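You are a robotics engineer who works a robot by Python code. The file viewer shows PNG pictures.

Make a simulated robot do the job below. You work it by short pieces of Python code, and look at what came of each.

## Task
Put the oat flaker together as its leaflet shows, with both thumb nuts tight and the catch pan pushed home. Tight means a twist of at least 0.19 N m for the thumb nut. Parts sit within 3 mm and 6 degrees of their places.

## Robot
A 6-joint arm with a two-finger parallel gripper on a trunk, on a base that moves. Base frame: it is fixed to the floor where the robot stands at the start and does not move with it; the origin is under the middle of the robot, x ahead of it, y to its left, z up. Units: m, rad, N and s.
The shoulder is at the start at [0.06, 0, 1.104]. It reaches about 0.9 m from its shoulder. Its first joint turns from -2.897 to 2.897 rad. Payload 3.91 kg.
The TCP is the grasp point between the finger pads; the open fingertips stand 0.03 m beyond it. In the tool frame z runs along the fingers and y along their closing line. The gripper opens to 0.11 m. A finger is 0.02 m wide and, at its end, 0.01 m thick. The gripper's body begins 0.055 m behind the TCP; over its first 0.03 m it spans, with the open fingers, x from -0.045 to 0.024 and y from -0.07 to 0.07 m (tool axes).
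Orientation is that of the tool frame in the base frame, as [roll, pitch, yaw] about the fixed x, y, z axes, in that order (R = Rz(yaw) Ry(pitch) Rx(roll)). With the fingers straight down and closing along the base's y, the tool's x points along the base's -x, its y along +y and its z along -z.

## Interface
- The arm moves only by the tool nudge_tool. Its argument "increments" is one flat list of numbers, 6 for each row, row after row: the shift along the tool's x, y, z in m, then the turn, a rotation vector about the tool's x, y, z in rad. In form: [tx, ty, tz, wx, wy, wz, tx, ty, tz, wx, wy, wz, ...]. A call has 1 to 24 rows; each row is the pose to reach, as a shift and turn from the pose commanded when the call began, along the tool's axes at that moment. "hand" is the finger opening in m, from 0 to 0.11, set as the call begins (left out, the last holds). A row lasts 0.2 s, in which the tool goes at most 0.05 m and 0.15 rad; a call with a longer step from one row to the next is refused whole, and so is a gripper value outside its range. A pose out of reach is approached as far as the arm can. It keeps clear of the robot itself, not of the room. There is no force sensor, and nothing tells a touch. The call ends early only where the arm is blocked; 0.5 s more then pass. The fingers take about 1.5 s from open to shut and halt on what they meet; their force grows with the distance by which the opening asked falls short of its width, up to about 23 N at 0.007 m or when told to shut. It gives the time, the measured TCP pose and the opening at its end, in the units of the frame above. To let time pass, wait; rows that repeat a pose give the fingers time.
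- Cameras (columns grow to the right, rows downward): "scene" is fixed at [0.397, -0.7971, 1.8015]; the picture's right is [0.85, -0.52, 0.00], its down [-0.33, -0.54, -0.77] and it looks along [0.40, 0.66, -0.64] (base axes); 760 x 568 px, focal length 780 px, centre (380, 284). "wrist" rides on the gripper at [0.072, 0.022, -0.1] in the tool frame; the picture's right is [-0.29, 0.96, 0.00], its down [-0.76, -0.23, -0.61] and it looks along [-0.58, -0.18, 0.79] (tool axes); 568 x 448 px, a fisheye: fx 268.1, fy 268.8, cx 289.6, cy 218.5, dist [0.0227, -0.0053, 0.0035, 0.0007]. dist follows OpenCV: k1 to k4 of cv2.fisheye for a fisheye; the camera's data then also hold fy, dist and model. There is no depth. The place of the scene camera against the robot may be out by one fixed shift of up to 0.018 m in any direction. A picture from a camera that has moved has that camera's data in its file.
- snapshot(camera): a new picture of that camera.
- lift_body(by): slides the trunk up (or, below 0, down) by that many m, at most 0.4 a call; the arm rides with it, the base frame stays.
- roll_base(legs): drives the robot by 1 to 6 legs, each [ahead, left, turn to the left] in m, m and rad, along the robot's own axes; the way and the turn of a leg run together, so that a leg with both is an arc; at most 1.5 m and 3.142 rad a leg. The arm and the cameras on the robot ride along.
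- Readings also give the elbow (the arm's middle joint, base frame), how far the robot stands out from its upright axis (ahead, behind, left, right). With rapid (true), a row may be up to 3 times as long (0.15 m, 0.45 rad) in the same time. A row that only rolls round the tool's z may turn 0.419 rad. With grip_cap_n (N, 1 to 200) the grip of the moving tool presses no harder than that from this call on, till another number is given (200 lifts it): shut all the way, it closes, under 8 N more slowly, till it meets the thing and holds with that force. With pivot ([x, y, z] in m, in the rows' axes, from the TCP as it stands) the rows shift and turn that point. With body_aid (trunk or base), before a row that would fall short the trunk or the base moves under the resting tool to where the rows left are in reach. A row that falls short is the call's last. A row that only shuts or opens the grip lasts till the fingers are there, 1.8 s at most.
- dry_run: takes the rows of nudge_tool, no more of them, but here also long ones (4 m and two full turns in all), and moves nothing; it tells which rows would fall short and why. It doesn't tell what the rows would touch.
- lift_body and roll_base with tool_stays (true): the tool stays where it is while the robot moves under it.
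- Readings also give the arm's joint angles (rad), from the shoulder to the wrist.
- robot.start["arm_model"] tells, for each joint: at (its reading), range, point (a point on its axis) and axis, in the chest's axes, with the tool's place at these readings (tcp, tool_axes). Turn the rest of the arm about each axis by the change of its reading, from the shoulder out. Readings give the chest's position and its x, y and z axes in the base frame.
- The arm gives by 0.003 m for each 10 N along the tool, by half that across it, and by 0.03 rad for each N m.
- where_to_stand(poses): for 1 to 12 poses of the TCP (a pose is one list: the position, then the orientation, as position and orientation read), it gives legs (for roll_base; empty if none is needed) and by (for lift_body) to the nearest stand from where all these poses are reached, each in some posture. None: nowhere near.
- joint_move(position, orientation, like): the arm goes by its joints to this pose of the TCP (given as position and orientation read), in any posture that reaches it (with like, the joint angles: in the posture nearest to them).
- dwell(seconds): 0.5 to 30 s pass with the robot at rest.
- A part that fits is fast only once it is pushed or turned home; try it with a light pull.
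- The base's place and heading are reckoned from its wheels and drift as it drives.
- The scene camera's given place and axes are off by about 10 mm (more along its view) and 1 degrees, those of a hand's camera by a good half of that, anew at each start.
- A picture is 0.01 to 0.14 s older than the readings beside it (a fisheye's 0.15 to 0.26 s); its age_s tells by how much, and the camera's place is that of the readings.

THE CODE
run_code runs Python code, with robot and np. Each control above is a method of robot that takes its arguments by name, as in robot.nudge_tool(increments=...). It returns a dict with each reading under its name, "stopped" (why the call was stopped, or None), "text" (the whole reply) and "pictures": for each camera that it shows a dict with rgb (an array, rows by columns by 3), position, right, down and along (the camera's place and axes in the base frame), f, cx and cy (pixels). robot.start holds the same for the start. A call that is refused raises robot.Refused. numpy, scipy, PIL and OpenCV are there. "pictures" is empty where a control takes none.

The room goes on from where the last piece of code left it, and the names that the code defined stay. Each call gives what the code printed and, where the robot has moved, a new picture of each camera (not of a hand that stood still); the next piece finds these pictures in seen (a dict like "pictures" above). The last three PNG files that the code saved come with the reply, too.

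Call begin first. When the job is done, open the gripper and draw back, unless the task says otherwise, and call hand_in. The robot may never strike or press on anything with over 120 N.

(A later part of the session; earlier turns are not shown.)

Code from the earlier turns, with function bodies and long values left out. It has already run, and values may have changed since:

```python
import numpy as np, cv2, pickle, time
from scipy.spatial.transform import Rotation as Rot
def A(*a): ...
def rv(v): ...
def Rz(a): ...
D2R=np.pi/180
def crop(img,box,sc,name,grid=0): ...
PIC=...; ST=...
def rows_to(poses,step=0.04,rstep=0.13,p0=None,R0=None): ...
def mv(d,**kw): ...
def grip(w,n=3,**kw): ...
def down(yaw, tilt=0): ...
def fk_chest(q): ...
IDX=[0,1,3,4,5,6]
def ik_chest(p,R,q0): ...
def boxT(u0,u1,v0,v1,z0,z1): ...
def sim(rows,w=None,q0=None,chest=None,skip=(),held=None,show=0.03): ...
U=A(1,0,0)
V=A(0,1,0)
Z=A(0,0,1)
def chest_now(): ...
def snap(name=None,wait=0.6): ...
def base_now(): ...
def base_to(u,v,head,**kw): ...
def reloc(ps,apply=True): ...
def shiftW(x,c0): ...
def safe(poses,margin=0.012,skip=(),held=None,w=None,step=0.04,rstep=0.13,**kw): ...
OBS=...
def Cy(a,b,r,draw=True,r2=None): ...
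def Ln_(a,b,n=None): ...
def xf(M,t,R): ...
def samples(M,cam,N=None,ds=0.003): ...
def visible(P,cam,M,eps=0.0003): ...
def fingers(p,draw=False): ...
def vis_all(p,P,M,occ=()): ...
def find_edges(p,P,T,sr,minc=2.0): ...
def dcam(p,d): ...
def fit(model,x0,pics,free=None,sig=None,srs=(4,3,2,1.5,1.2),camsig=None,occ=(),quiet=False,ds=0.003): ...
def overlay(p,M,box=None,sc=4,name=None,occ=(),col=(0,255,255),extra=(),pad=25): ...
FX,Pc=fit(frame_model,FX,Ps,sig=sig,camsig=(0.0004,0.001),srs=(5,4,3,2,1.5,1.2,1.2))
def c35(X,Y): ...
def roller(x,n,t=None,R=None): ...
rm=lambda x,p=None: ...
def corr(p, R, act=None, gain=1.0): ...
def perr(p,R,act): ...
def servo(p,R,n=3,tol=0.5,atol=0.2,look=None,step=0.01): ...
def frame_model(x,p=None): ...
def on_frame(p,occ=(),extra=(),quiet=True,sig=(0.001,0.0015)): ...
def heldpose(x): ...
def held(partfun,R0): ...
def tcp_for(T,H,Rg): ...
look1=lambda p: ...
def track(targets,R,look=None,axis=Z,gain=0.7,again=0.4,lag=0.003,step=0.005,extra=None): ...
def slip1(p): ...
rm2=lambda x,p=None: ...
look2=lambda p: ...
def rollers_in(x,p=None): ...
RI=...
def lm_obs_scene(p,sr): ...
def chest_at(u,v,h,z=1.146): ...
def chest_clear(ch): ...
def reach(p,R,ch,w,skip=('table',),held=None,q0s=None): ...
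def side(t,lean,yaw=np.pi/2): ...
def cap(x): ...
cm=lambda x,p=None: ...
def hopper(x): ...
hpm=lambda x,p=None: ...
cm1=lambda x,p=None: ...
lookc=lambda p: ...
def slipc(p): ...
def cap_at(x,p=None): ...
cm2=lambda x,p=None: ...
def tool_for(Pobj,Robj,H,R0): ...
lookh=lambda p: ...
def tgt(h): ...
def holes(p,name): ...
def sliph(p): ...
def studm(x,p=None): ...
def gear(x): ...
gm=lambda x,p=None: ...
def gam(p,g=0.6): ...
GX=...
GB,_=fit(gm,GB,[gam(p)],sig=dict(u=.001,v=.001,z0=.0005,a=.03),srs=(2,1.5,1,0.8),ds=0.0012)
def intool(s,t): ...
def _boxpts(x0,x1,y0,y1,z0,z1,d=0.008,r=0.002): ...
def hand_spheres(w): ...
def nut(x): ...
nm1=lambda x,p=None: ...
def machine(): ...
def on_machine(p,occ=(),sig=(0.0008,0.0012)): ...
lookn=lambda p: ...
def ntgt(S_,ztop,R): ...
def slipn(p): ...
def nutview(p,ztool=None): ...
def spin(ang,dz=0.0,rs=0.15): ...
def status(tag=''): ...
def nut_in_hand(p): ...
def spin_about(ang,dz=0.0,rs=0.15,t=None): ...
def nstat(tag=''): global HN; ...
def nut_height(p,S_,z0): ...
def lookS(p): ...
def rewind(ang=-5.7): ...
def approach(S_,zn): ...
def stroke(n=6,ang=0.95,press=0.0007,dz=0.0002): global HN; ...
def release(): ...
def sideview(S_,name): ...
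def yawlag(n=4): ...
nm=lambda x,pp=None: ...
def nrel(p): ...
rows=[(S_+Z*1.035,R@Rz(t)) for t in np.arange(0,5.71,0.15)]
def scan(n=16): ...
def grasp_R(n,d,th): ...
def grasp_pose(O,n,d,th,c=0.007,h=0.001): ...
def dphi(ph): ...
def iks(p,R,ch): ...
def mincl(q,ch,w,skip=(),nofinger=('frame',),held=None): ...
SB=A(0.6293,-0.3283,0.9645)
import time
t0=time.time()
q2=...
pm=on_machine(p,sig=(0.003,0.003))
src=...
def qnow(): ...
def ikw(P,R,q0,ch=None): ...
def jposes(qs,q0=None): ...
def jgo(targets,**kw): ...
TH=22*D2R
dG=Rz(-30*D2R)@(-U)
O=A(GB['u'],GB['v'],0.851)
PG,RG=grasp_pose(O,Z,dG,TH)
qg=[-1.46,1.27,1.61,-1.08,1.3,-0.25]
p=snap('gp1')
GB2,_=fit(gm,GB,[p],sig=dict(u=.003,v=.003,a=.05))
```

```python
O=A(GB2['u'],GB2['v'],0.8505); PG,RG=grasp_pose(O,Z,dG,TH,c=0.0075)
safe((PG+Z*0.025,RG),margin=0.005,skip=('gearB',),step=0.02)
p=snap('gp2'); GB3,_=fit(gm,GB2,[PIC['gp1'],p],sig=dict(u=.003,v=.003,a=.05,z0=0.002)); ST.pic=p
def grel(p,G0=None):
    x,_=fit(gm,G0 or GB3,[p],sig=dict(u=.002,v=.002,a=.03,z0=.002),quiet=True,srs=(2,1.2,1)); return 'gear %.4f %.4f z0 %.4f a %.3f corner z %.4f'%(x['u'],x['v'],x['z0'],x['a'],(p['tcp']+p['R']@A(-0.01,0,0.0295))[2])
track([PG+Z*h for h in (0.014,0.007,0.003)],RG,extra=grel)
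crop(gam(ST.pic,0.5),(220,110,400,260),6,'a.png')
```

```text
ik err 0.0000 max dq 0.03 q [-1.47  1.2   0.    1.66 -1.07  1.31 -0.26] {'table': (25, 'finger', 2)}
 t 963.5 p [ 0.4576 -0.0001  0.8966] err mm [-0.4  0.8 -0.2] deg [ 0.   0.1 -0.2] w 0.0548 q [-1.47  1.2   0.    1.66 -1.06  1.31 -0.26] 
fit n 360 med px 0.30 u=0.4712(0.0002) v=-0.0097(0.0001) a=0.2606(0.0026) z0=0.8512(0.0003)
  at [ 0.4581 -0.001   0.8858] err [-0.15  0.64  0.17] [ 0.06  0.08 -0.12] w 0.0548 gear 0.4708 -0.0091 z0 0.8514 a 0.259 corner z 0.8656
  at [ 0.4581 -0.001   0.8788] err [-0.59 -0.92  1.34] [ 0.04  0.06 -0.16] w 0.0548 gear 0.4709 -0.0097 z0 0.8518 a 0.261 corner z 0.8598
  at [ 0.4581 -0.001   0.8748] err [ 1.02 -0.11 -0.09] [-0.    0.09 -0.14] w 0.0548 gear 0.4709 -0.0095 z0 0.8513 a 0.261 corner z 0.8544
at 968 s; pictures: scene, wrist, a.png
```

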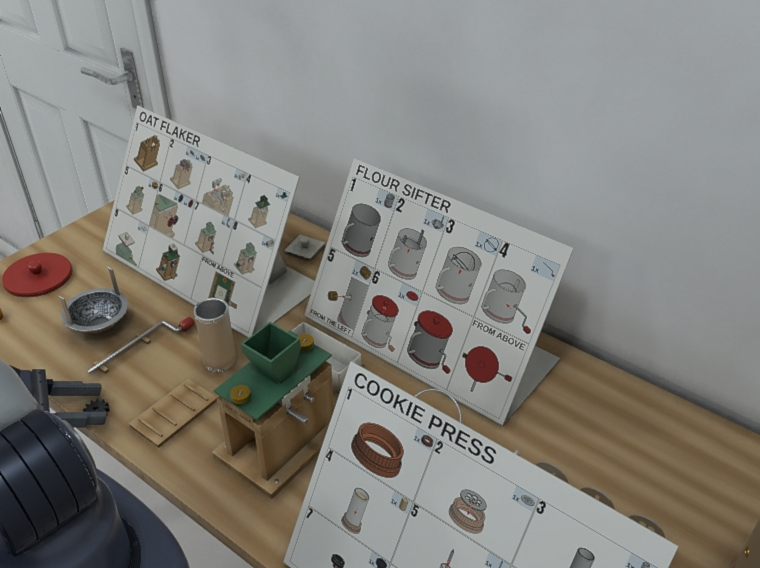

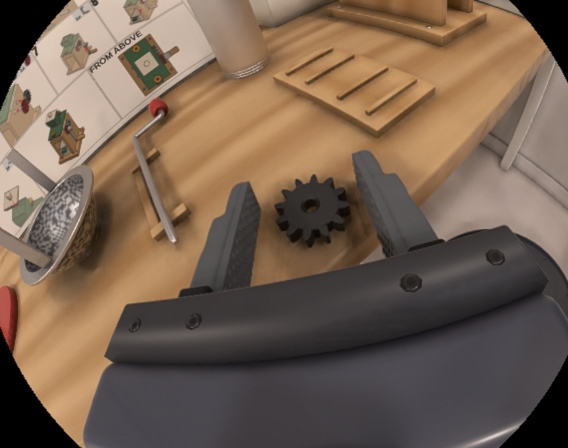

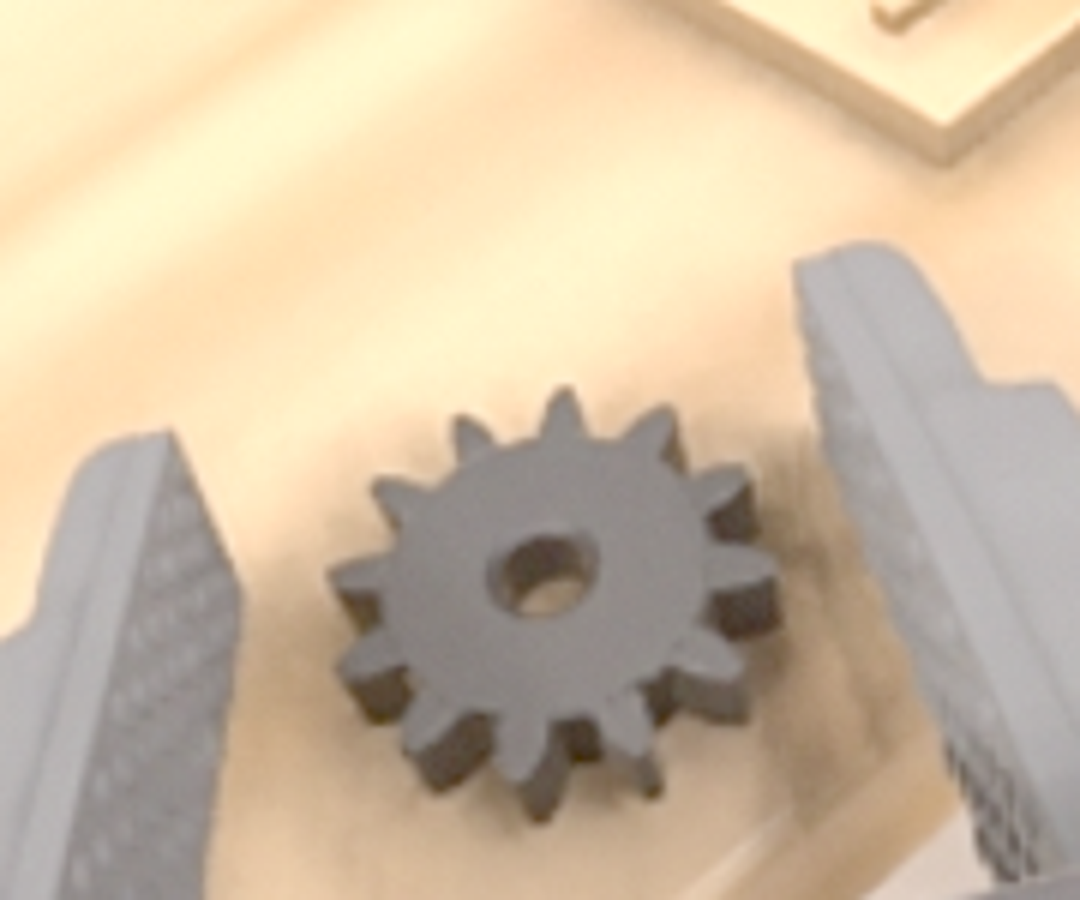

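```python
O=A(0.4709,-0.0095,0.8513); PG,RG=grasp_pose(O,Z,dG,TH,c=0.0075,h=0.0008)
track([PG+Z*0.001,PG],RG,gain=0.5,extra=grel)
grip(0.0,n=4,grip_cap_n=8); grip(0.0,n=3,grip_cap_n=200)
p=snap('gp3'); GB4,_=fit(gm,GB3,[p],sig=dict(u=.003,v=.003,a=.05,z0=0.0005))
# gear in the tool frame
tg=p['R'].T@(A(GB4['u'],GB4['v'],GB4['z0']+GX['t']/2)-p['tcp']); R0G=p['R'].T@Rz(GB4['a']); print(tg)
hg=held(lambda x: gear(GX),R0G); HG=dict(x=tg[0],y=tg[1],z=tg[2],rx=0,ry=0,rz=0)
mv([0,0,0.01],step=0.005,quiet=True); mv([-0.01,0,0.06],quiet=True)
p=snap('gp4'); HG,_=fit(hg,HG,[p],sig=dict(x=.0005,y=.0005,z=.001,rx=.02,ry=.02,rz=.02),srs=(2,1.2,1)); overlay(gam(p),hg(HG,p),name='a.png',pad=40); print(p['w'])
```

```text
at [ 0.4573 -0.0008  0.8734] err [0.55 0.17 0.32] [ 0.07  0.11 -0.17] w 0.0548 gear 0.4707 -0.0094 z0 0.8513 a 0.259 corner z 0.8534
  at [ 0.4573 -0.0008  0.8724] err [ 0.02 -0.34  0.32] [ 0.05  0.14 -0.11] w 0.0548 gear 0.4706 -0.0095 z0 0.8516 a 0.259 corner z 0.8524
 t 972.4 p [ 0.4576 -0.0011  0.8729] err mm [-0.1  0.1  0.3] deg [0.1 0.  0. ] w 0.0392 q [-1.47  1.27  0.    1.62 -1.08  1.3  -0.23] 
 t 973.1 p [ 0.4585 -0.0013  0.8726] err mm [ 0.8 -0.1  0. ] deg [-0.1 -0.1 -0. ] w 0.039 q [-1.47  1.27  0.    1.62 -1.08  1.3  -0.23] 
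fit n 158 med px 0.33 u=0.4715(0.0002) v=-0.0094(0.0001) a=0.2614(0.0032) z0=0.8516(0.0003)
[-0.0094  0.0005  0.0206]
fit n 162 med px 0.33 x=-0.0094(0.0002) y=0.0005(0.0001) z=0.0205(0.0003) rx=-0.0019(0.0053) ry=0.0007(0.0075) rz=-0.0010(0.0066)
0.039
at 976 s; pictures: scene, wrist, a.png
```

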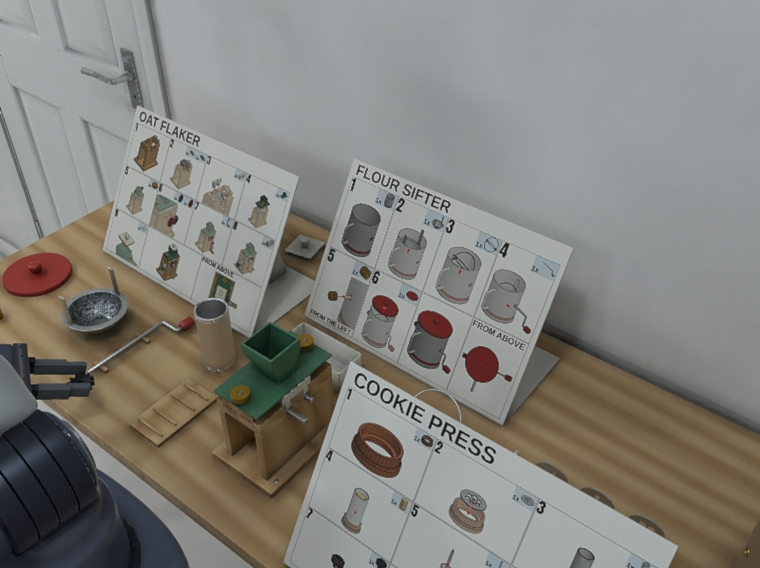

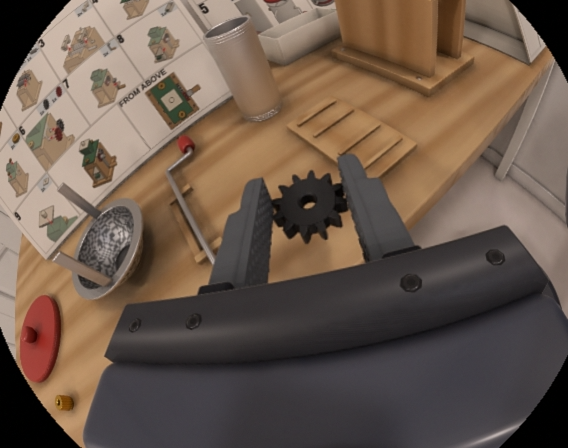

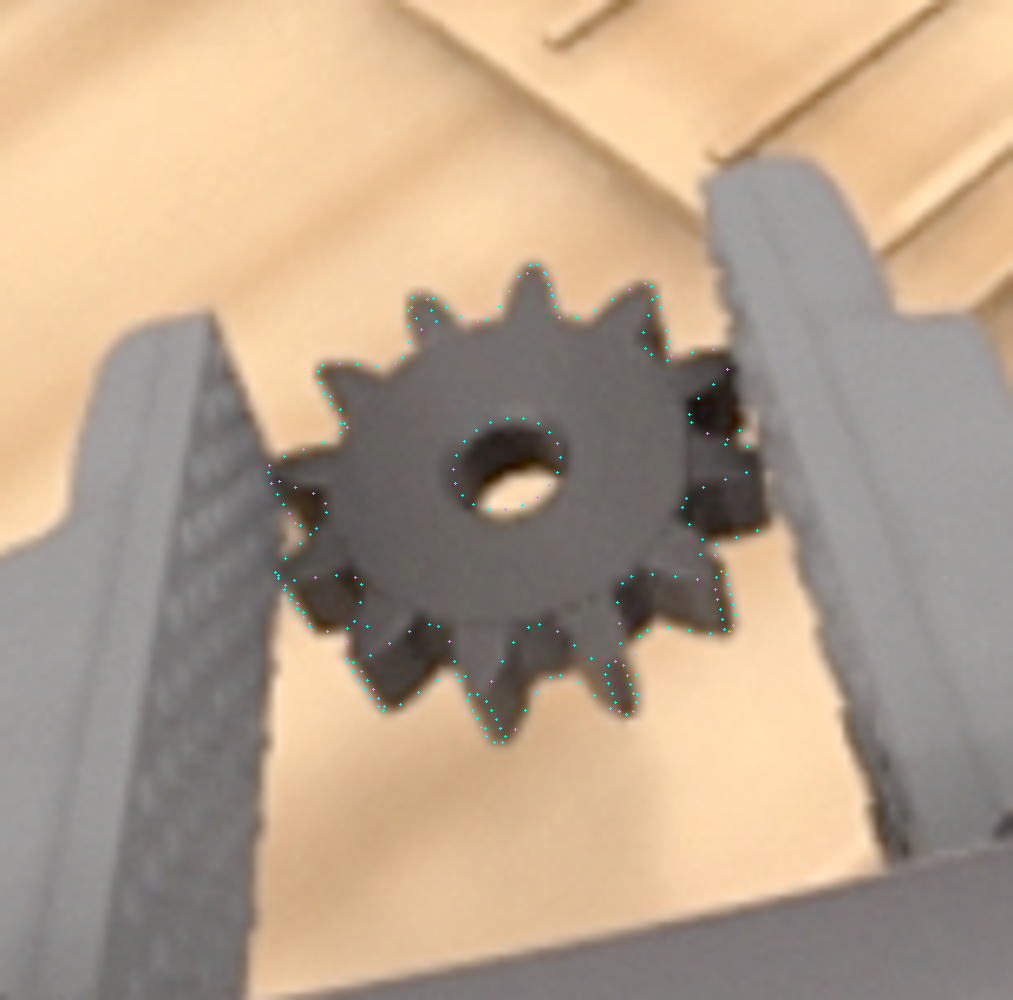

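```python
RB=grasp_R(-V,dphi(135*D2R),TH)
def gtcp(C,R,H=None): return np.array(C)-R@heldpose(H or HG)[0]
def gaxis(R): return R@heldpose(HG)[1]@R0G@Z
print('axis',gaxis(RB))
OBS['shaftF']=boxT(0.5886,0.5986,-0.3595,-0.3265,0.9595,0.9695); OBS['shaftR']=boxT(0.6253,0.6333,-0.3385,-0.3265,0.9605,0.9685)
OBS.pop('gearB',None)
Cpre=A(0.6293,-0.3385-0.008-0.0043,0.9645); qb=[0.3,1.1,1.1,0.2,1.7,-1.8]
HLD=[(HG['x'],HG['y'],HG['z'],0.021)]
q1=ikw(PG+Z*0.3,RG,qg); q3=ikw(gtcp(Cpre+A(0.01,0,0.16),RB),RB,qb); print(q1,q3)
q2=(q1+q3)/2; q2[1]-=0.25; 
rows=jposes([q1,q2,q3]); print(np.round([r[0] for r in rows[::4]],3))
sim(rows+rows_to([(gtcp(Cpre,RB),RB)],p0=rows[-1][0],R0=rows[-1][1]),held=HLD)
safe(rows,held=HLD)
safe((gtcp(Cpre+A(0.01,0,0.06),RB),RB),held=HLD,margin=0.005,step=0.02)
p=snap('gi0'); overlay(p,frame_model(FX)+machine(),name='a.png',occ=hg(HG,p),extra=rollers_in(RI))
```

```text
axis [-0.0028 -1.     -0.0043]
Traceback (most recent call last):
  File "code134", line 9, in <module>
    q1=ikw(PG+Z*0.3,RG,qg); q3=ikw(gtcp(Cpre+A(0.01,0,0.16),RB),RB,qb); print(q1,q3)
                               ~~~^^^^^^^^^^^^^^^^^^^^^^^^^^^^^^^^^^^^
AssertionError: no ik 0.0149682
at 976 s; pictures: none, as the robot has not moved
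```

```python
q1=ikw(PG+Z*0.3,RG,qg); Pm,Rm=A(0.56,-0.2,1.26),down(1.2,0.1); q2=ikw(Pm,Rm,[-0.3,0.1,1.6,0,1.4,-1.0]); print(q1,q2)
rows=jposes([q1,q2]); print(np.round([r[0] for r in rows[::3]],3)); safe(rows,held=HLD)
base_to(0.252,-0.30,0.0)
p=snap('b3'); pm=on_machine(p,occ=hg(HG,p),sig=(0.003,0.003)); print('machine corr',(pm['tcp']-p['tcp'])*1000,Rot.from_matrix(pm['R']@p['R'].T).as_rotvec()/D2R, base_now())
reloc([p],apply=False)
```

```text
[-1.4692  0.4948  0.      1.7456 -1.0136  1.6328 -0.7996] [-0.2497  0.0174  0.      1.6062  0.0834  1.4601 -0.9608]
[[ 0.45   0.006  0.966]
 [ 0.455  0.017  1.036]
 [ 0.457  0.015  1.106]
 [ 0.468 -0.015  1.173]
 [ 0.492 -0.055  1.174]
 [ 0.509 -0.09   1.178]
 [ 0.52  -0.119  1.185]
 [ 0.531 -0.144  1.198]
 [ 0.541 -0.165  1.216]
 [ 0.552 -0.186  1.24 ]]
ik err 0.0000 max dq 0.08 q [-0.25  0.02  0.    1.61  0.08  1.46 -0.96] {}
 t 982.7 p [ 0.5595 -0.2015  1.26  ] err mm [-0.5 -1.5 -0. ] deg [ 0.2 -0.1 -0.3] w 0.039 q [-0.25  0.01  0.    1.61  0.08  1.46 -0.96] 
base [ 0.2522 -0.3041 -0.001 ] tcp [ 0.6191 -0.2053  1.2595] None t 983.9
machine corr [ 0.3409 -1.3523  0.6138] [0.0459 0.0398 0.0472] [ 0.2523 -0.304  -0.001 ]
reloc mm [ 0.3068 -0.6896] deg 0.12899376601427723 n [61] med px 0.08256259962075774
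at 985 s; pictures: scene, wrist
```

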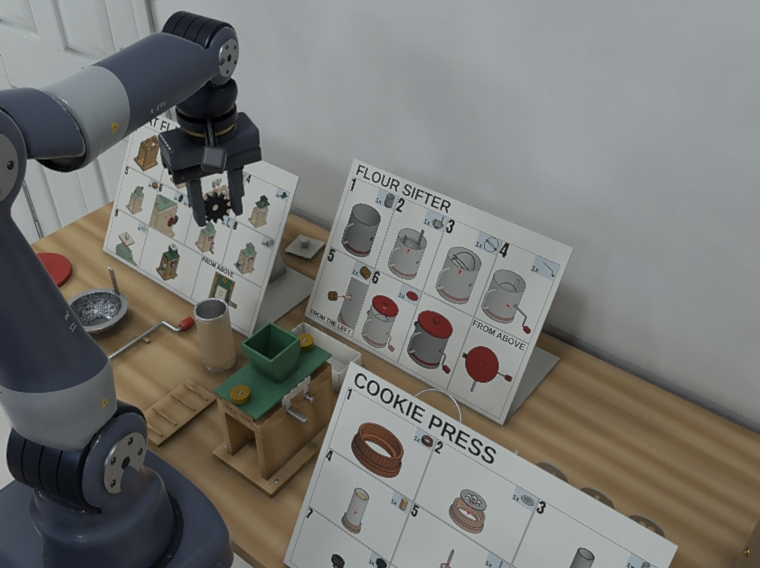

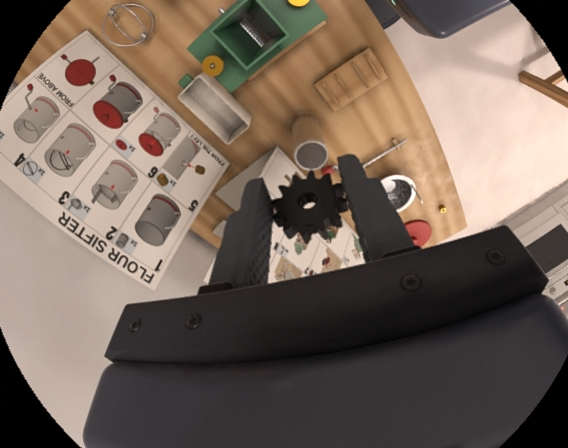

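```python
shiftW(A(0.0003,-0.001,0.0015),p['position'])
q3=ikw(gtcp(Cpre+A(0.0,-0.005,0.16),RB),RB,qb); print(q3)
rows=jposes([q3]); print(np.round([r[0] for r in rows[::3]],3))
sim(rows_to([(gtcp(Cpre,RB),RB)],p0=rows[-1][0],R0=rows[-1][1]),held=HLD,q0=q3)
safe(rows,held=HLD)
safe((gtcp(Cpre+A(0.005,0,0.06),RB),RB),held=HLD,margin=0.005,step=0.02)
p=snap('gi0'); overlay(p,frame_model(FX)+machine(),name='a.png',occ=hg(HG,p),extra=rollers_in(RI))
```

```text
[ 0.3059  0.665   0.      1.3821  0.1711  1.9341 -1.7281]
[[ 0.625 -0.218  1.249]
 [ 0.639 -0.254  1.219]
 [ 0.645 -0.292  1.19 ]
 [ 0.646 -0.332  1.162]
 [ 0.641 -0.372  1.135]]
ik err 0.0000 max dq 0.07 q [ 0.3   0.96  0.    1.45  0.17  1.58 -1.78] {'shaftR': (-9, 'held', 4), 'frame': (3, 'held', 4), 'shaftF': (5, 'finger', 4), 'funnel': (17, 'held', 3), 'cook': (21, 'hand', 2), 'whisk': (22, 'hand', 4)}
ik err 0.0000 max dq 0.06 q [ 0.31  0.67  0.    1.38  0.17  1.93 -1.73] {}
 t 988.3 p [ 0.6416 -0.374   1.1361] err mm [ 1.  -1.9  0.9] deg [-0.   0.1  0. ] w 0.039 q [ 0.31  0.66  0.    1.38  0.17  1.93 -1.73] 
ik err 0.0000 max dq 0.04 q [ 0.29  0.84  0.    1.44  0.17  1.7  -1.76] {'frame': (12, 'held', 5), 'funnel': (16, 'held', 5), 'cook': (25, 'hand', 4)}
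 t 989.9 p [ 0.6462 -0.3678  1.0363] err mm [ 0.5 -0.7  1.2] deg [0.  0.3 0.1] w 0.039 q [ 0.29  0.84  0.    1.43  0.17  1.71 -1.76]
at 991 s; pictures: scene, wrist, a.png
```

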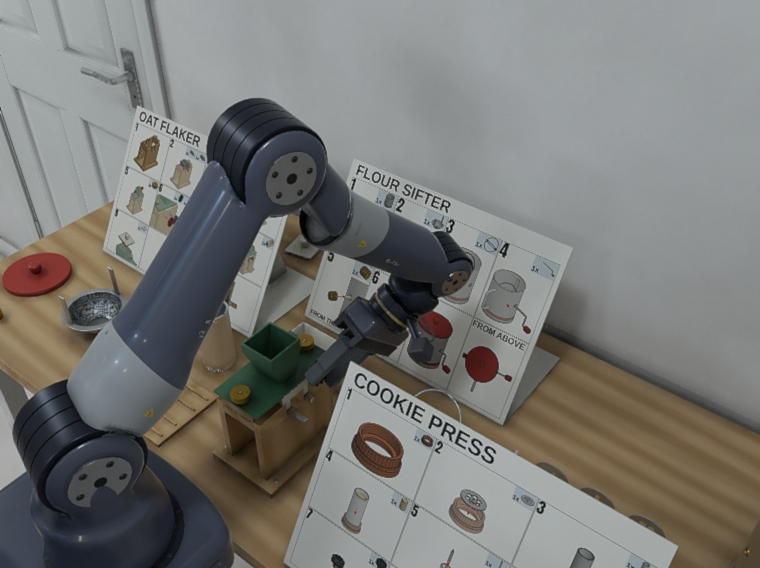

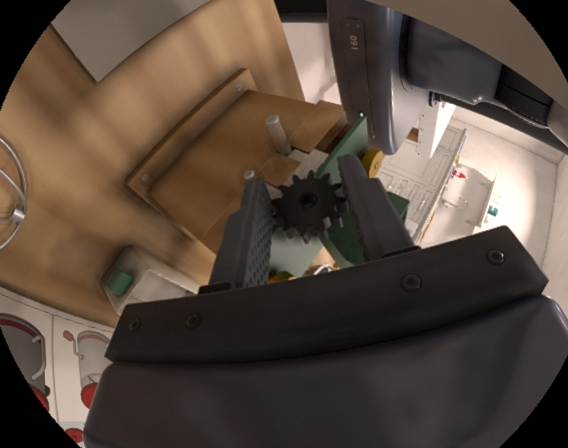

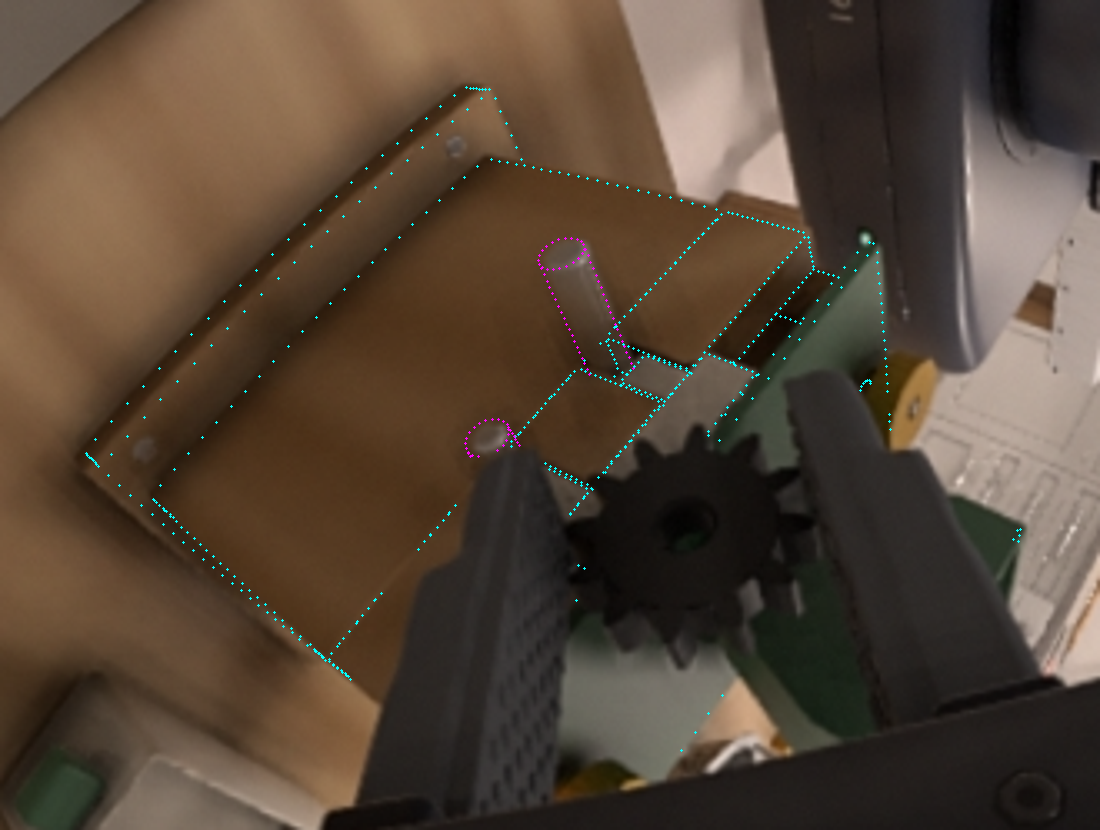

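```python
dB=dphi(135*D2R)
safe((gtcp(Cpre+dB*0.035,RB),RB),held=HLD,margin=0.002,step=0.01,skip=('shaftR',))
def shafts(x,p=None): return [Cy((x['uR'],x['eR'],x['zR']),(x['uR'],-0.3283,x['zR']),x['rR']),Cy((x['uF'],x['eF'],x['zF']),(x['uF'],-0.3283,x['zF']),x['rF'])]
SH=dict(uR=0.6293,zR=0.9645,eR=-0.3385,rR=0.004,uF=0.5936,zF=0.9645,eF=-0.3595,rF=0.005)
def lookG(p,occ=None): return on_frame(gam(p,0.7),occ=hg(HG,p) if occ is None else occ,extra=machine()+shafts(SH),sig=(0.0008,0.0012))
p0=snap('gi1'); p=lookG(p0); print('corr',(p['tcp']-p0['tcp'])*1000)
x,_=fit(shafts,SH,[lookG(PIC['gi0']),p],sig=dict(uR=.001,zR=.001,eR=.001,rR=.0005,uF=.001,zF=.001,eF=.001,rF=.0005),occ=hg(HG,p)+frame_model(FX),srs=(2,1.2,1),ds=0.001)
overlay(p,shafts(x),name='a.png',occ=hg(HG,p),extra=hg(HG,p),pad=50)
```

```text
ik err 0.0000 max dq 0.02 q [ 0.28  0.95  0.    1.36  0.18  1.67 -1.75] {'frame': (3, 'held', 4), 'funnel': (16, 'held', 0)}
 t 991.9 p [ 0.6643 -0.3668  1.0015] err mm [-1.1  0.4  1.6] deg [0.  0.1 0.1] w 0.039 q [ 0.28  0.95  0.    1.36  0.18  1.67 -1.75] 
corr [-0.3395  1.7556 -1.4193]
fit n 240 med px 0.36 uR=0.6293(0.0002) zR=0.9646(0.0004) eR=-0.3379(0.0005) rR=0.0039(0.0001) uF=0.5938(0.0002) zF=0.9650(0.0002) eF=-0.3590(0.0003) rF=0.0048(0.0001)
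at 993 s; pictures: scene, wrist, a.png
```

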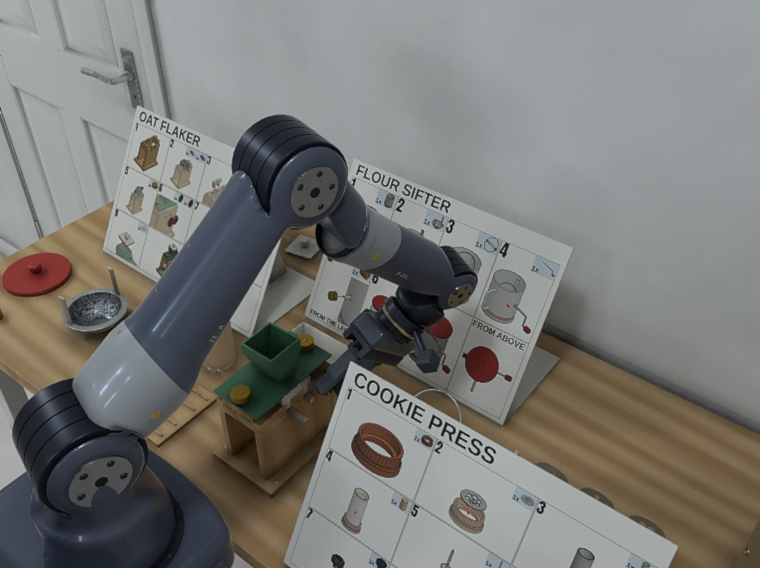

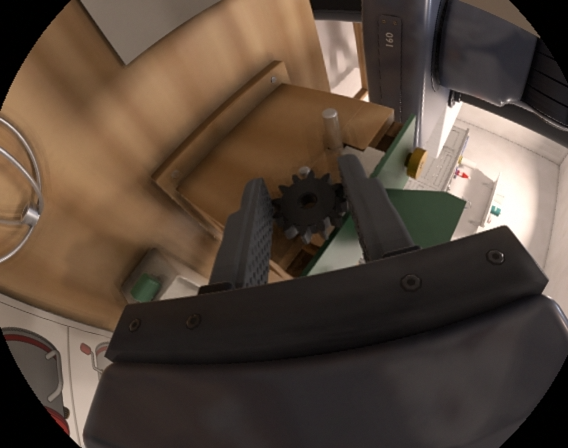

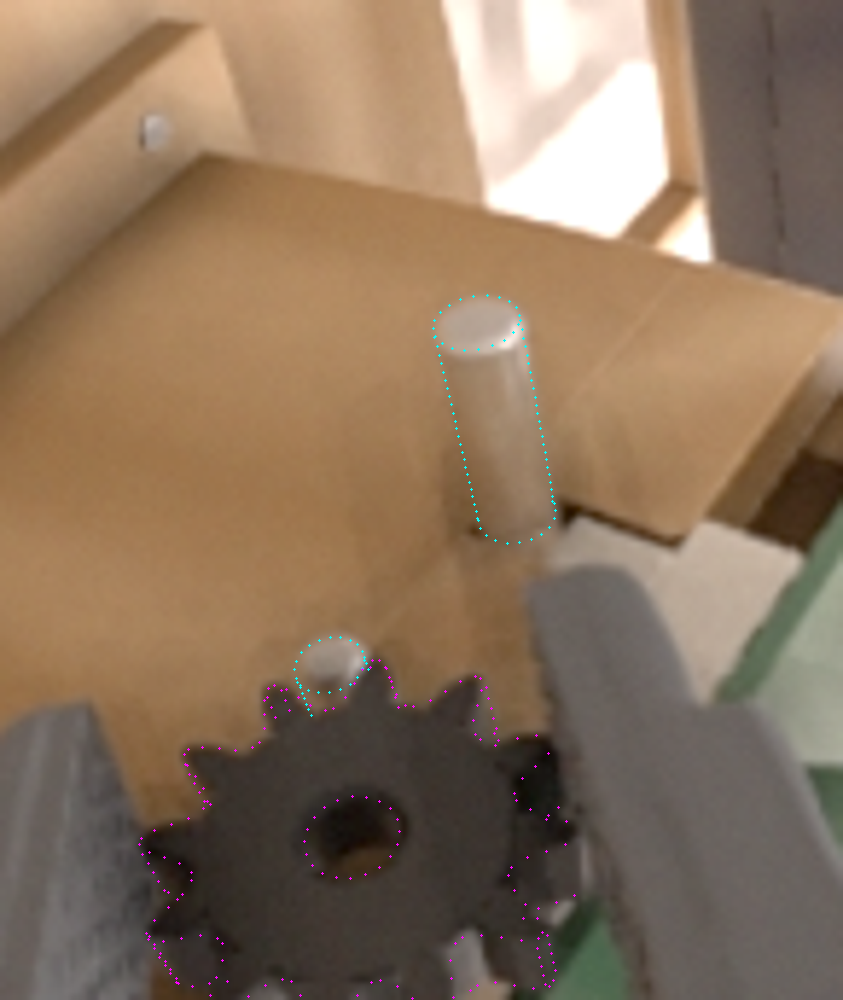

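```python
ax=gaxis(RB); RB=rv(np.cross(ax,-V))@RB; print(gaxis(RB))
def gstate(p):
    x,_=fit(hg,HG,[p],sig=dict(x=.0005,y=.0003,z=.0005,rx=.01,ry=.03,rz=.01),srs=(1.5,1),quiet=True); t,Rr=heldpose(x)
    C=p['tcp']+p['R']@t; a=p['R']@Rr@R0G@Z
    return 'C %s ax %s held %s ry %.1f cmd-act %s'%(np.round(C,4),np.round(a[[0,2]]/D2R,1),np.round(t*1000,1),x['ry']/D2R,np.round((ST.p-p['tcp'])*1000,1))
Cs=lambda vin,u=0.6293,z=0.9645: A(u,vin-GX['t']/2,z)   # gear centre for a given place of its inner face
ST.pic=p
track([gtcp(Cs(-0.346)+dB*s,RB) for s in (0.02,0.008,0.002,0.0)],RB,lookG,axis=dB,extra=gstate)
track([gtcp(Cs(v),RB) for v in (-0.344,-0.342,-0.340)],RB,lookG,axis=V,gain=0.6,extra=gstate)
overlay(ST.pic,shafts(SH),name='a.png',occ=hg(HG,ST.pic),extra=hg(HG,ST.pic),box=(240,120,380,260),sc=7)
```

```text
[-0. -1. -0.]
  at [ 0.6548 -0.3665  0.9894] err [ 1.53 -1.79  0.63] [ 0.22  0.14 -0.18] w 0.039 C [ 0.645  -0.3518  0.9793] ax [-0.1 -0.3] held [-9.5  0.5 20.6] ry 0.1 cmd-act [-0.4  0.2 -0.3]
  at [ 0.6463 -0.3665  0.9809] err [-0.03  0.47  0.26] [ 0.24  0.17 -0.21] w 0.039 C [ 0.6349 -0.3496  0.9705] ax [-0.1 -0.1] held [-9.5  0.5 20.6] ry 0.2 cmd-act [ 0.9 -0.8  0.4]
  at [ 0.6421 -0.3665  0.9766] err [0.15 0.87 1.23] [-0.15 -0.25 -0.18] w 0.039 C [ 0.6309 -0.3493  0.967 ] ax [-0.1  0.1] held [-9.4  0.5 20.6] ry 0.1 cmd-act [ 0.8 -1.5 -0.7]
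  at [ 0.6407 -0.3665  0.9752] err [ 0.8  -0.    0.14] [-0.13 -0.27 -0.15] w 0.039 C [ 0.6301 -0.3501  0.9644] ax [-0.   0.2] held [-9.5  0.5 20.7] ry 0.2 cmd-act [ 0.5 -1.3  0. ]
  at [ 0.6407 -0.3645  0.9752] err [0.46 0.09 0.29] [-0.16 -0.13  0.28] w 0.039 C [ 0.6297 -0.3483  0.9647] ax [ 0.2 -0. ] held [-9.4  0.5 20.5] ry -0.1 cmd-act [ 0.4 -1.3 -0.2]
  at [ 0.6407 -0.3625  0.9752] err [ 0.2  -0.47 -0.34] [0.25 0.19 0.24] w 0.039 C [ 0.6294 -0.3468  0.9644] ax [ 0.1 -0.4] held [-9.3  0.5 20.4] ry -0.2 cmd-act [ 0.4 -0.8  0.2]
  at [ 0.6407 -0.3605  0.9752] err [0.14 0.33 0.46] [-0.03  0.06  0.01] w 0.039 C [ 0.6294 -0.3441  0.965 ] ax [-0.2 -0.3] held [-9.3  0.5 20.4] ry -0.3 cmd-act [ 0.3 -1.6 -0.4]
at 1002 s; pictures: scene, wrist, a.png
```

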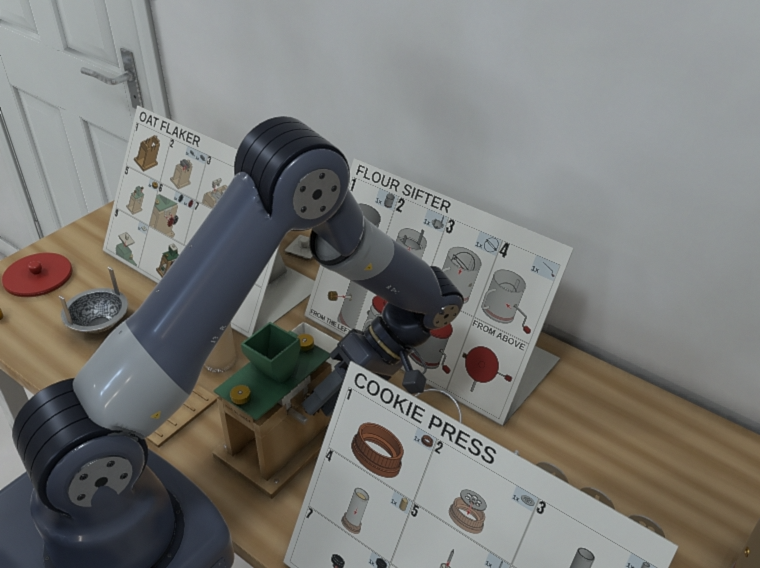

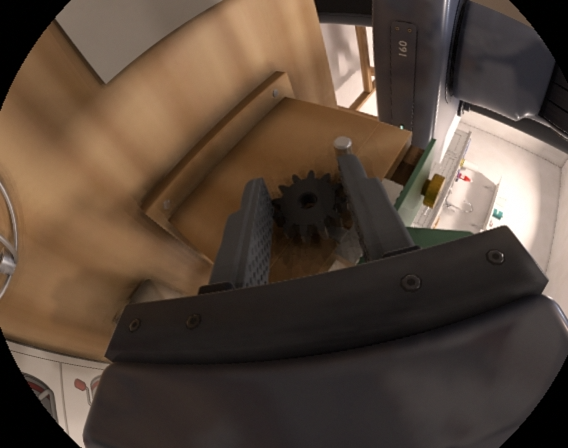

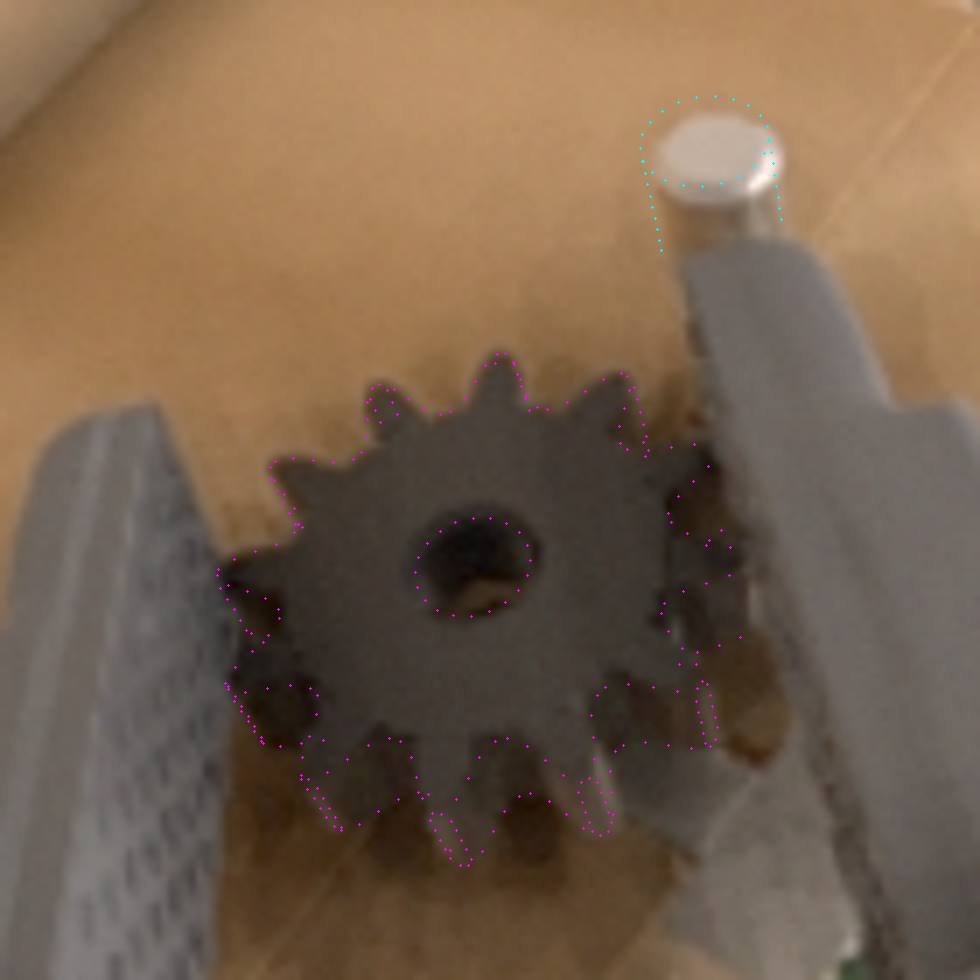

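```python
SH.update(uF=0.5938,zF=0.9650,eF=-0.3588,rF=0.0049,eR=-0.3379)
p=lookG(snap()); print(gstate(p)); ST.pic=p
x,_=fit(shafts,SH,[p],sig=dict(uF=.001,zF=.001),occ=hg(HG,p)+frame_model(FX),srs=(2,1.2,1),ds=0.001)
track([gtcp(Cs(v),RB) for v in (-0.3385,-0.337,-0.3355,-0.334,-0.3325,-0.331)],RB,lookG,axis=V,gain=0.4,again=0.2,lag=0.0025,extra=gstate)
overlay(ST.pic,shafts(SH),name='a.png',occ=hg(HG,ST.pic),extra=hg(HG,ST.pic),box=(240,120,380,260),sc=7)
```

```text
C [ 0.6294 -0.3441  0.9649] ax [ 0.2 -0.1] held [-9.3  0.5 20.5] ry 0.1 cmd-act [ 0.3 -1.4 -0.2]
fit n 36 med px 0.18 uF=0.5942(0.0001) zF=0.9657(0.0001)
  at [ 0.6407 -0.359   0.9752] err [ 0.46 -0.74 -0.13] [-0.13  0.09 -0.06] w 0.039 C [ 0.6298 -0.3437  0.9644] ax [-0.2 -0.1] held [-9.2  0.5 20.4] ry -0.2 cmd-act [-0.1 -0.7  0.1]
  at [ 0.6407 -0.3575  0.9752] err [-0.24  0.35  0.79] [-0.06  0.07  0.01] w 0.039 C [ 0.629  -0.341   0.9653] ax [-0.1 -0.2] held [-9.3  0.5 20.4] ry -0.2 cmd-act [ 0.5 -1.8 -0.8]
  at [ 0.6407 -0.356   0.9752] err [-0.11 -0.03  0.04] [0.08 0.03 0.  ] w 0.039 C [ 0.6292 -0.3399  0.9646] ax [-0.1 -0.1] held [-9.3  0.5 20.4] ry -0.0 cmd-act [ 0.4 -1.4 -0.3]
  at [ 0.6407 -0.3545  0.9752] err [ 0.31 -1.67 -0.12] [-0.02  0.17 -0.02] w 0.039 C [ 0.6296 -0.34    0.9645] ax [-0.1 -0.2] held [-9.3  0.5 20.4] ry -0.1 cmd-act [ 0.1  0.3 -0.2]
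  at [ 0.6407 -0.353   0.9752] err [ 0.04 -0.68 -0.05] [0.02 0.05 0.06] w 0.039 C [ 0.6294 -0.3376  0.9645] ax [-0.1 -0.1] held [-9.2  0.5 20.4] ry -0.2 cmd-act [ 0.2 -0.7 -0.2]
  at [ 0.6407 -0.3515  0.9752] err [-0.9  -1.31  0.42] [-0.09  0.06 -0.01] w 0.039 C [ 0.6284 -0.3367  0.965 ] ax [-0.3 -0.1] held [-9.2  0.5 20.4] ry -0.3 cmd-act [ 1.1 -0.1 -0.7]
at 1009 s; pictures: scene, wrist, a.png
```

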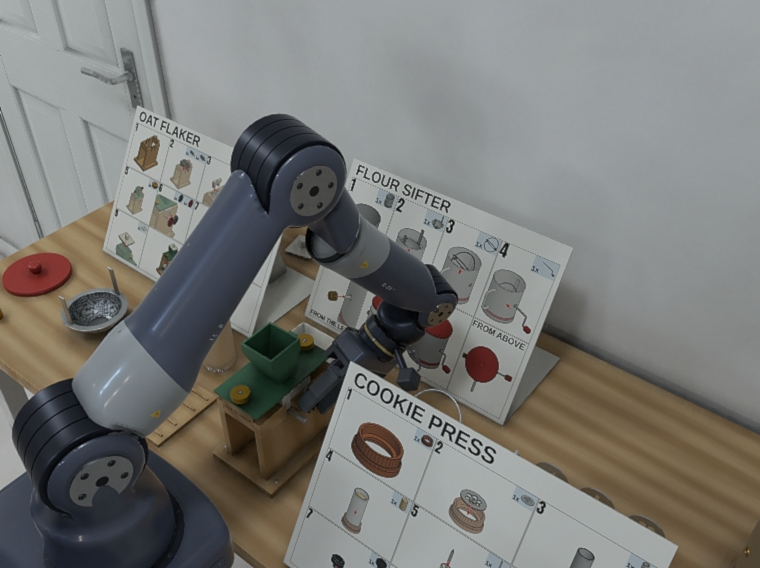

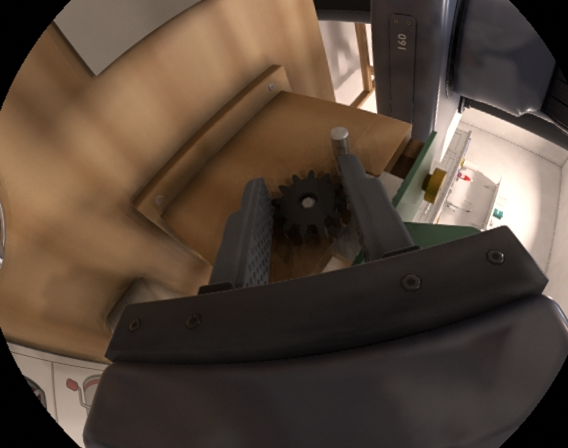

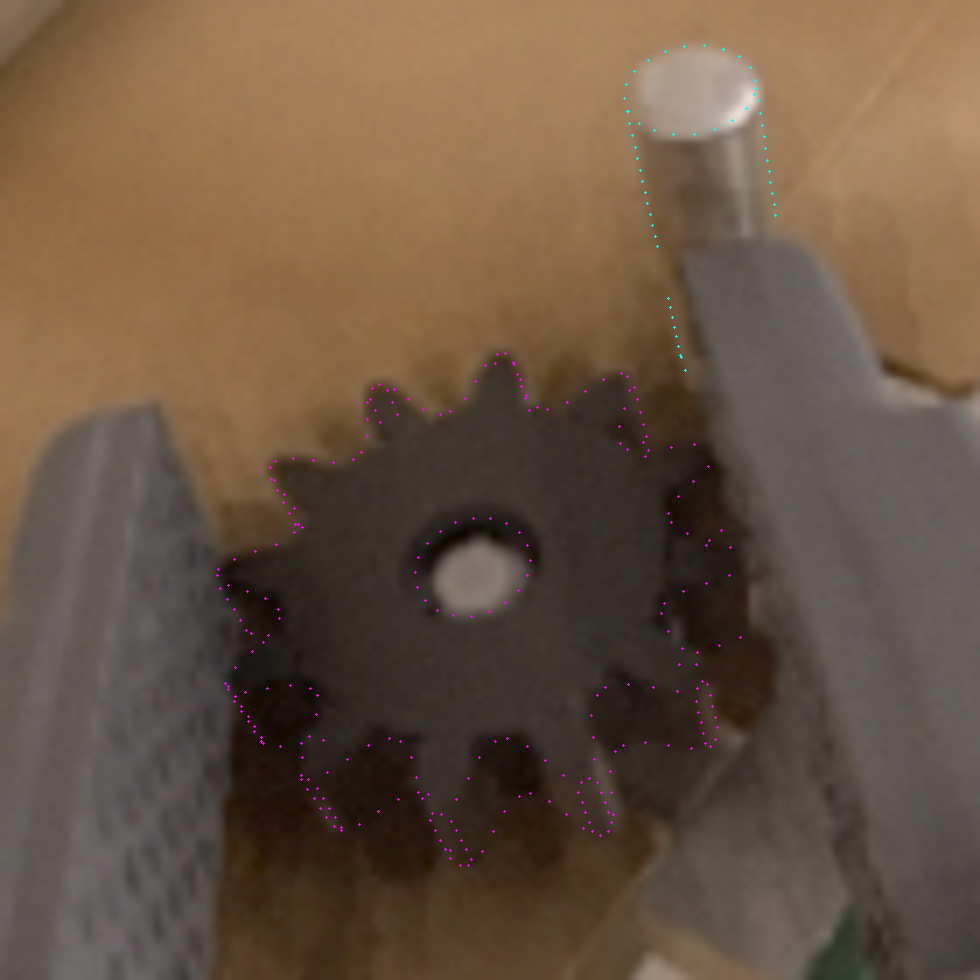

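```python
track([gtcp(Cs(v),RB) for v in (-0.331,-0.330,-0.329,-0.328,-0.327,-0.326,-0.325)],RB,lookG,axis=V,gain=0.3,again=0.1,lag=0.0032,extra=gstate)
overlay(ST.pic,shafts(SH),name='a.png',occ=hg(HG,ST.pic),extra=hg(HG,ST.pic),box=(240,120,380,260),sc=7)
```

```text
at [ 0.6407 -0.3515  0.9752] err [ 0.09 -0.43  0.28] [-0.12  0.11 -0.01] w 0.039 C [ 0.6294 -0.3358  0.9648] ax [-0.2  0. ] held [-9.3  0.5 20.5] ry -0.1 cmd-act [ 0.4  0.3 -0.7]
  at [ 0.6407 -0.3505  0.9752] err [-0.16  0.53  0.08] [-0.04  0.02  0.09] w 0.039 C [ 0.6291 -0.3338  0.9646] ax [-0.2 -0.2] held [-9.3  0.5 20.5] ry -0.3 cmd-act [ 0.6 -0.6 -0.5]
  at [ 0.6407 -0.3495  0.9752] err [ 0.06 -0.47  0.23] [0.11 0.13 0.05] w 0.039 C [ 0.6293 -0.3336  0.9647] ax [ 0.1 -0.1] held [-9.4  0.5 20.6] ry 0.1 cmd-act [ 0.4  0.4 -0.7]
  at [ 0.6407 -0.3485  0.9752] err [ 0.18 -1.41  0.46] [-0.03  0.09  0.02] w 0.039 C [ 0.6294 -0.3336  0.9649] ax [ 0. -0.] held [-9.4  0.5 20.7] ry 0.0 cmd-act [ 0.3  1.3 -1. ]
  at [ 0.6407 -0.3475  0.9752] err [ 0.29 -2.29  0.38] [-0.09  0.12  0.04] w 0.039 C [ 0.6295 -0.3335  0.9649] ax [-0.1 -0.1] held [-9.4  0.5 20.6] ry -0.2 cmd-act [ 0.1  2.2 -1.1]
  at [ 0.6407 -0.3465  0.9752] err [ 0.21 -3.06  0.34] [-0.06  0.11  0.12] w 0.039 C [ 0.6294 -0.3332  0.9648] ax [ 0.2 -0.2] held [-9.4  0.5 20.7] ry -0.1 cmd-act [ 0.1  2.9 -1.1]
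  at [ 0.6407 -0.3455  0.9752] err [ 0.15 -3.59  0.26] [-0.09  0.13  0.24] w 0.039 C [ 0.6293 -0.3328  0.9648] ax [-0.1 -0.3] held [-9.4  0.5 20.6] ry -0.5 cmd-act [ 0.1  3.5 -1.2]
  LAG
at 1016 s; pictures: scene, wrist, a.png
```

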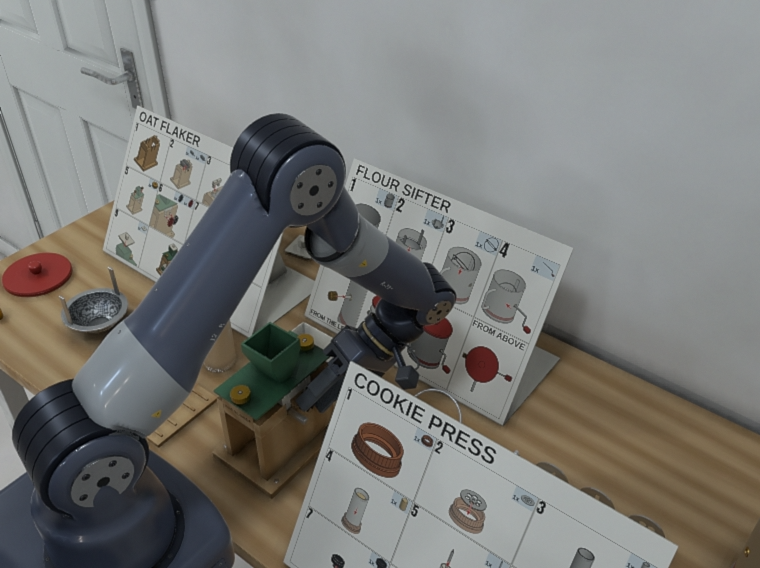

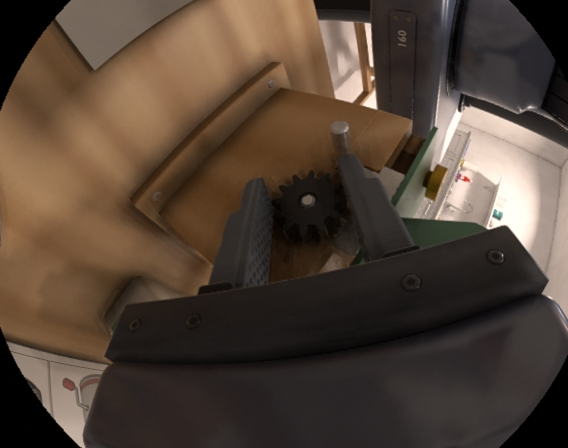

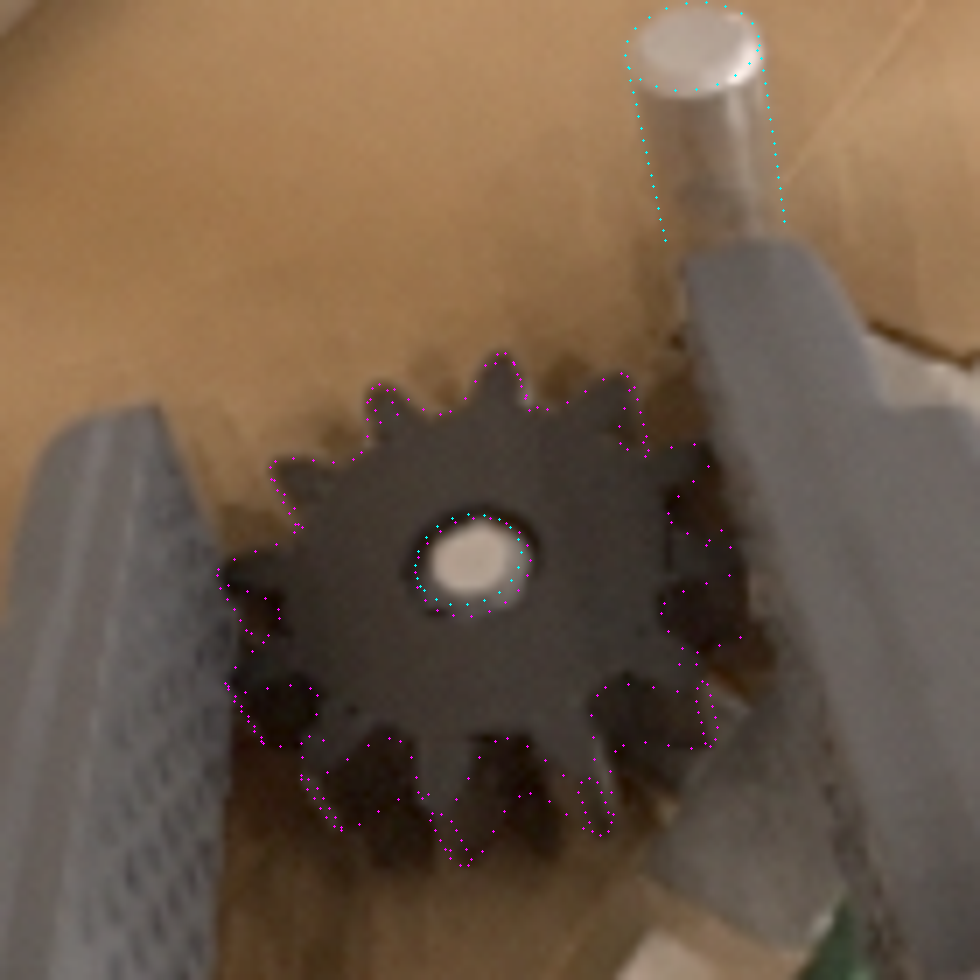

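```python
def step_v(dv,look=None,st=None,n=1):
    for i in range(n):
        mv([0,dv,0],quiet=True,step=0.003); p=(look or lookG)(snap()); ST.pic=p; print('dv %+.1f'%(dv*1000),(st or gstate)(p))
step_v(0.0015)
step_v(-0.002,n=2); step_v(-0.001,n=4)
```

```text
dv +1.5 C [ 0.6292 -0.333   0.9648] ax [-0.  -0.2] held [-9.3  0.5 20.6] ry -0.2 cmd-act [ 0.3  5.1 -1.2]
dv -2.0 C [ 0.6292 -0.3333  0.9648] ax [-0.3 -0.3] held [-9.3  0.5 20.6] ry -0.4 cmd-act [ 0.3  3.4 -1.2]
dv -2.0 C [ 0.6295 -0.3339  0.9647] ax [-0.3 -0.3] held [-9.3  0.5 20.5] ry -0.5 cmd-act [ 0.1  1.9 -1.1]
dv -1.0 C [ 0.6294 -0.3339  0.9648] ax [-0.3 -0.4] held [-9.2  0.5 20.5] ry -0.5 cmd-act [ 0.1  0.8 -1.2]
dv -1.0 C [ 0.6295 -0.3339  0.9649] ax [-0.2 -0.4] held [-9.3  0.5 20.5] ry -0.2 cmd-act [ 0.1  0.  -1.2]
dv -1.0 C [ 0.6295 -0.3339  0.9648] ax [-0.5 -0.4] held [-9.3  0.5 20.5] ry -0.3 cmd-act [ 0.1 -1.  -1.2]
dv -1.0 C [ 0.6293 -0.3349  0.9648] ax [-0.5 -0.5] held [-9.2  0.6 20.4] ry -0.3 cmd-act [ 0.3 -1.1 -1.1]
at 1023 s; pictures: scene, wrist
```

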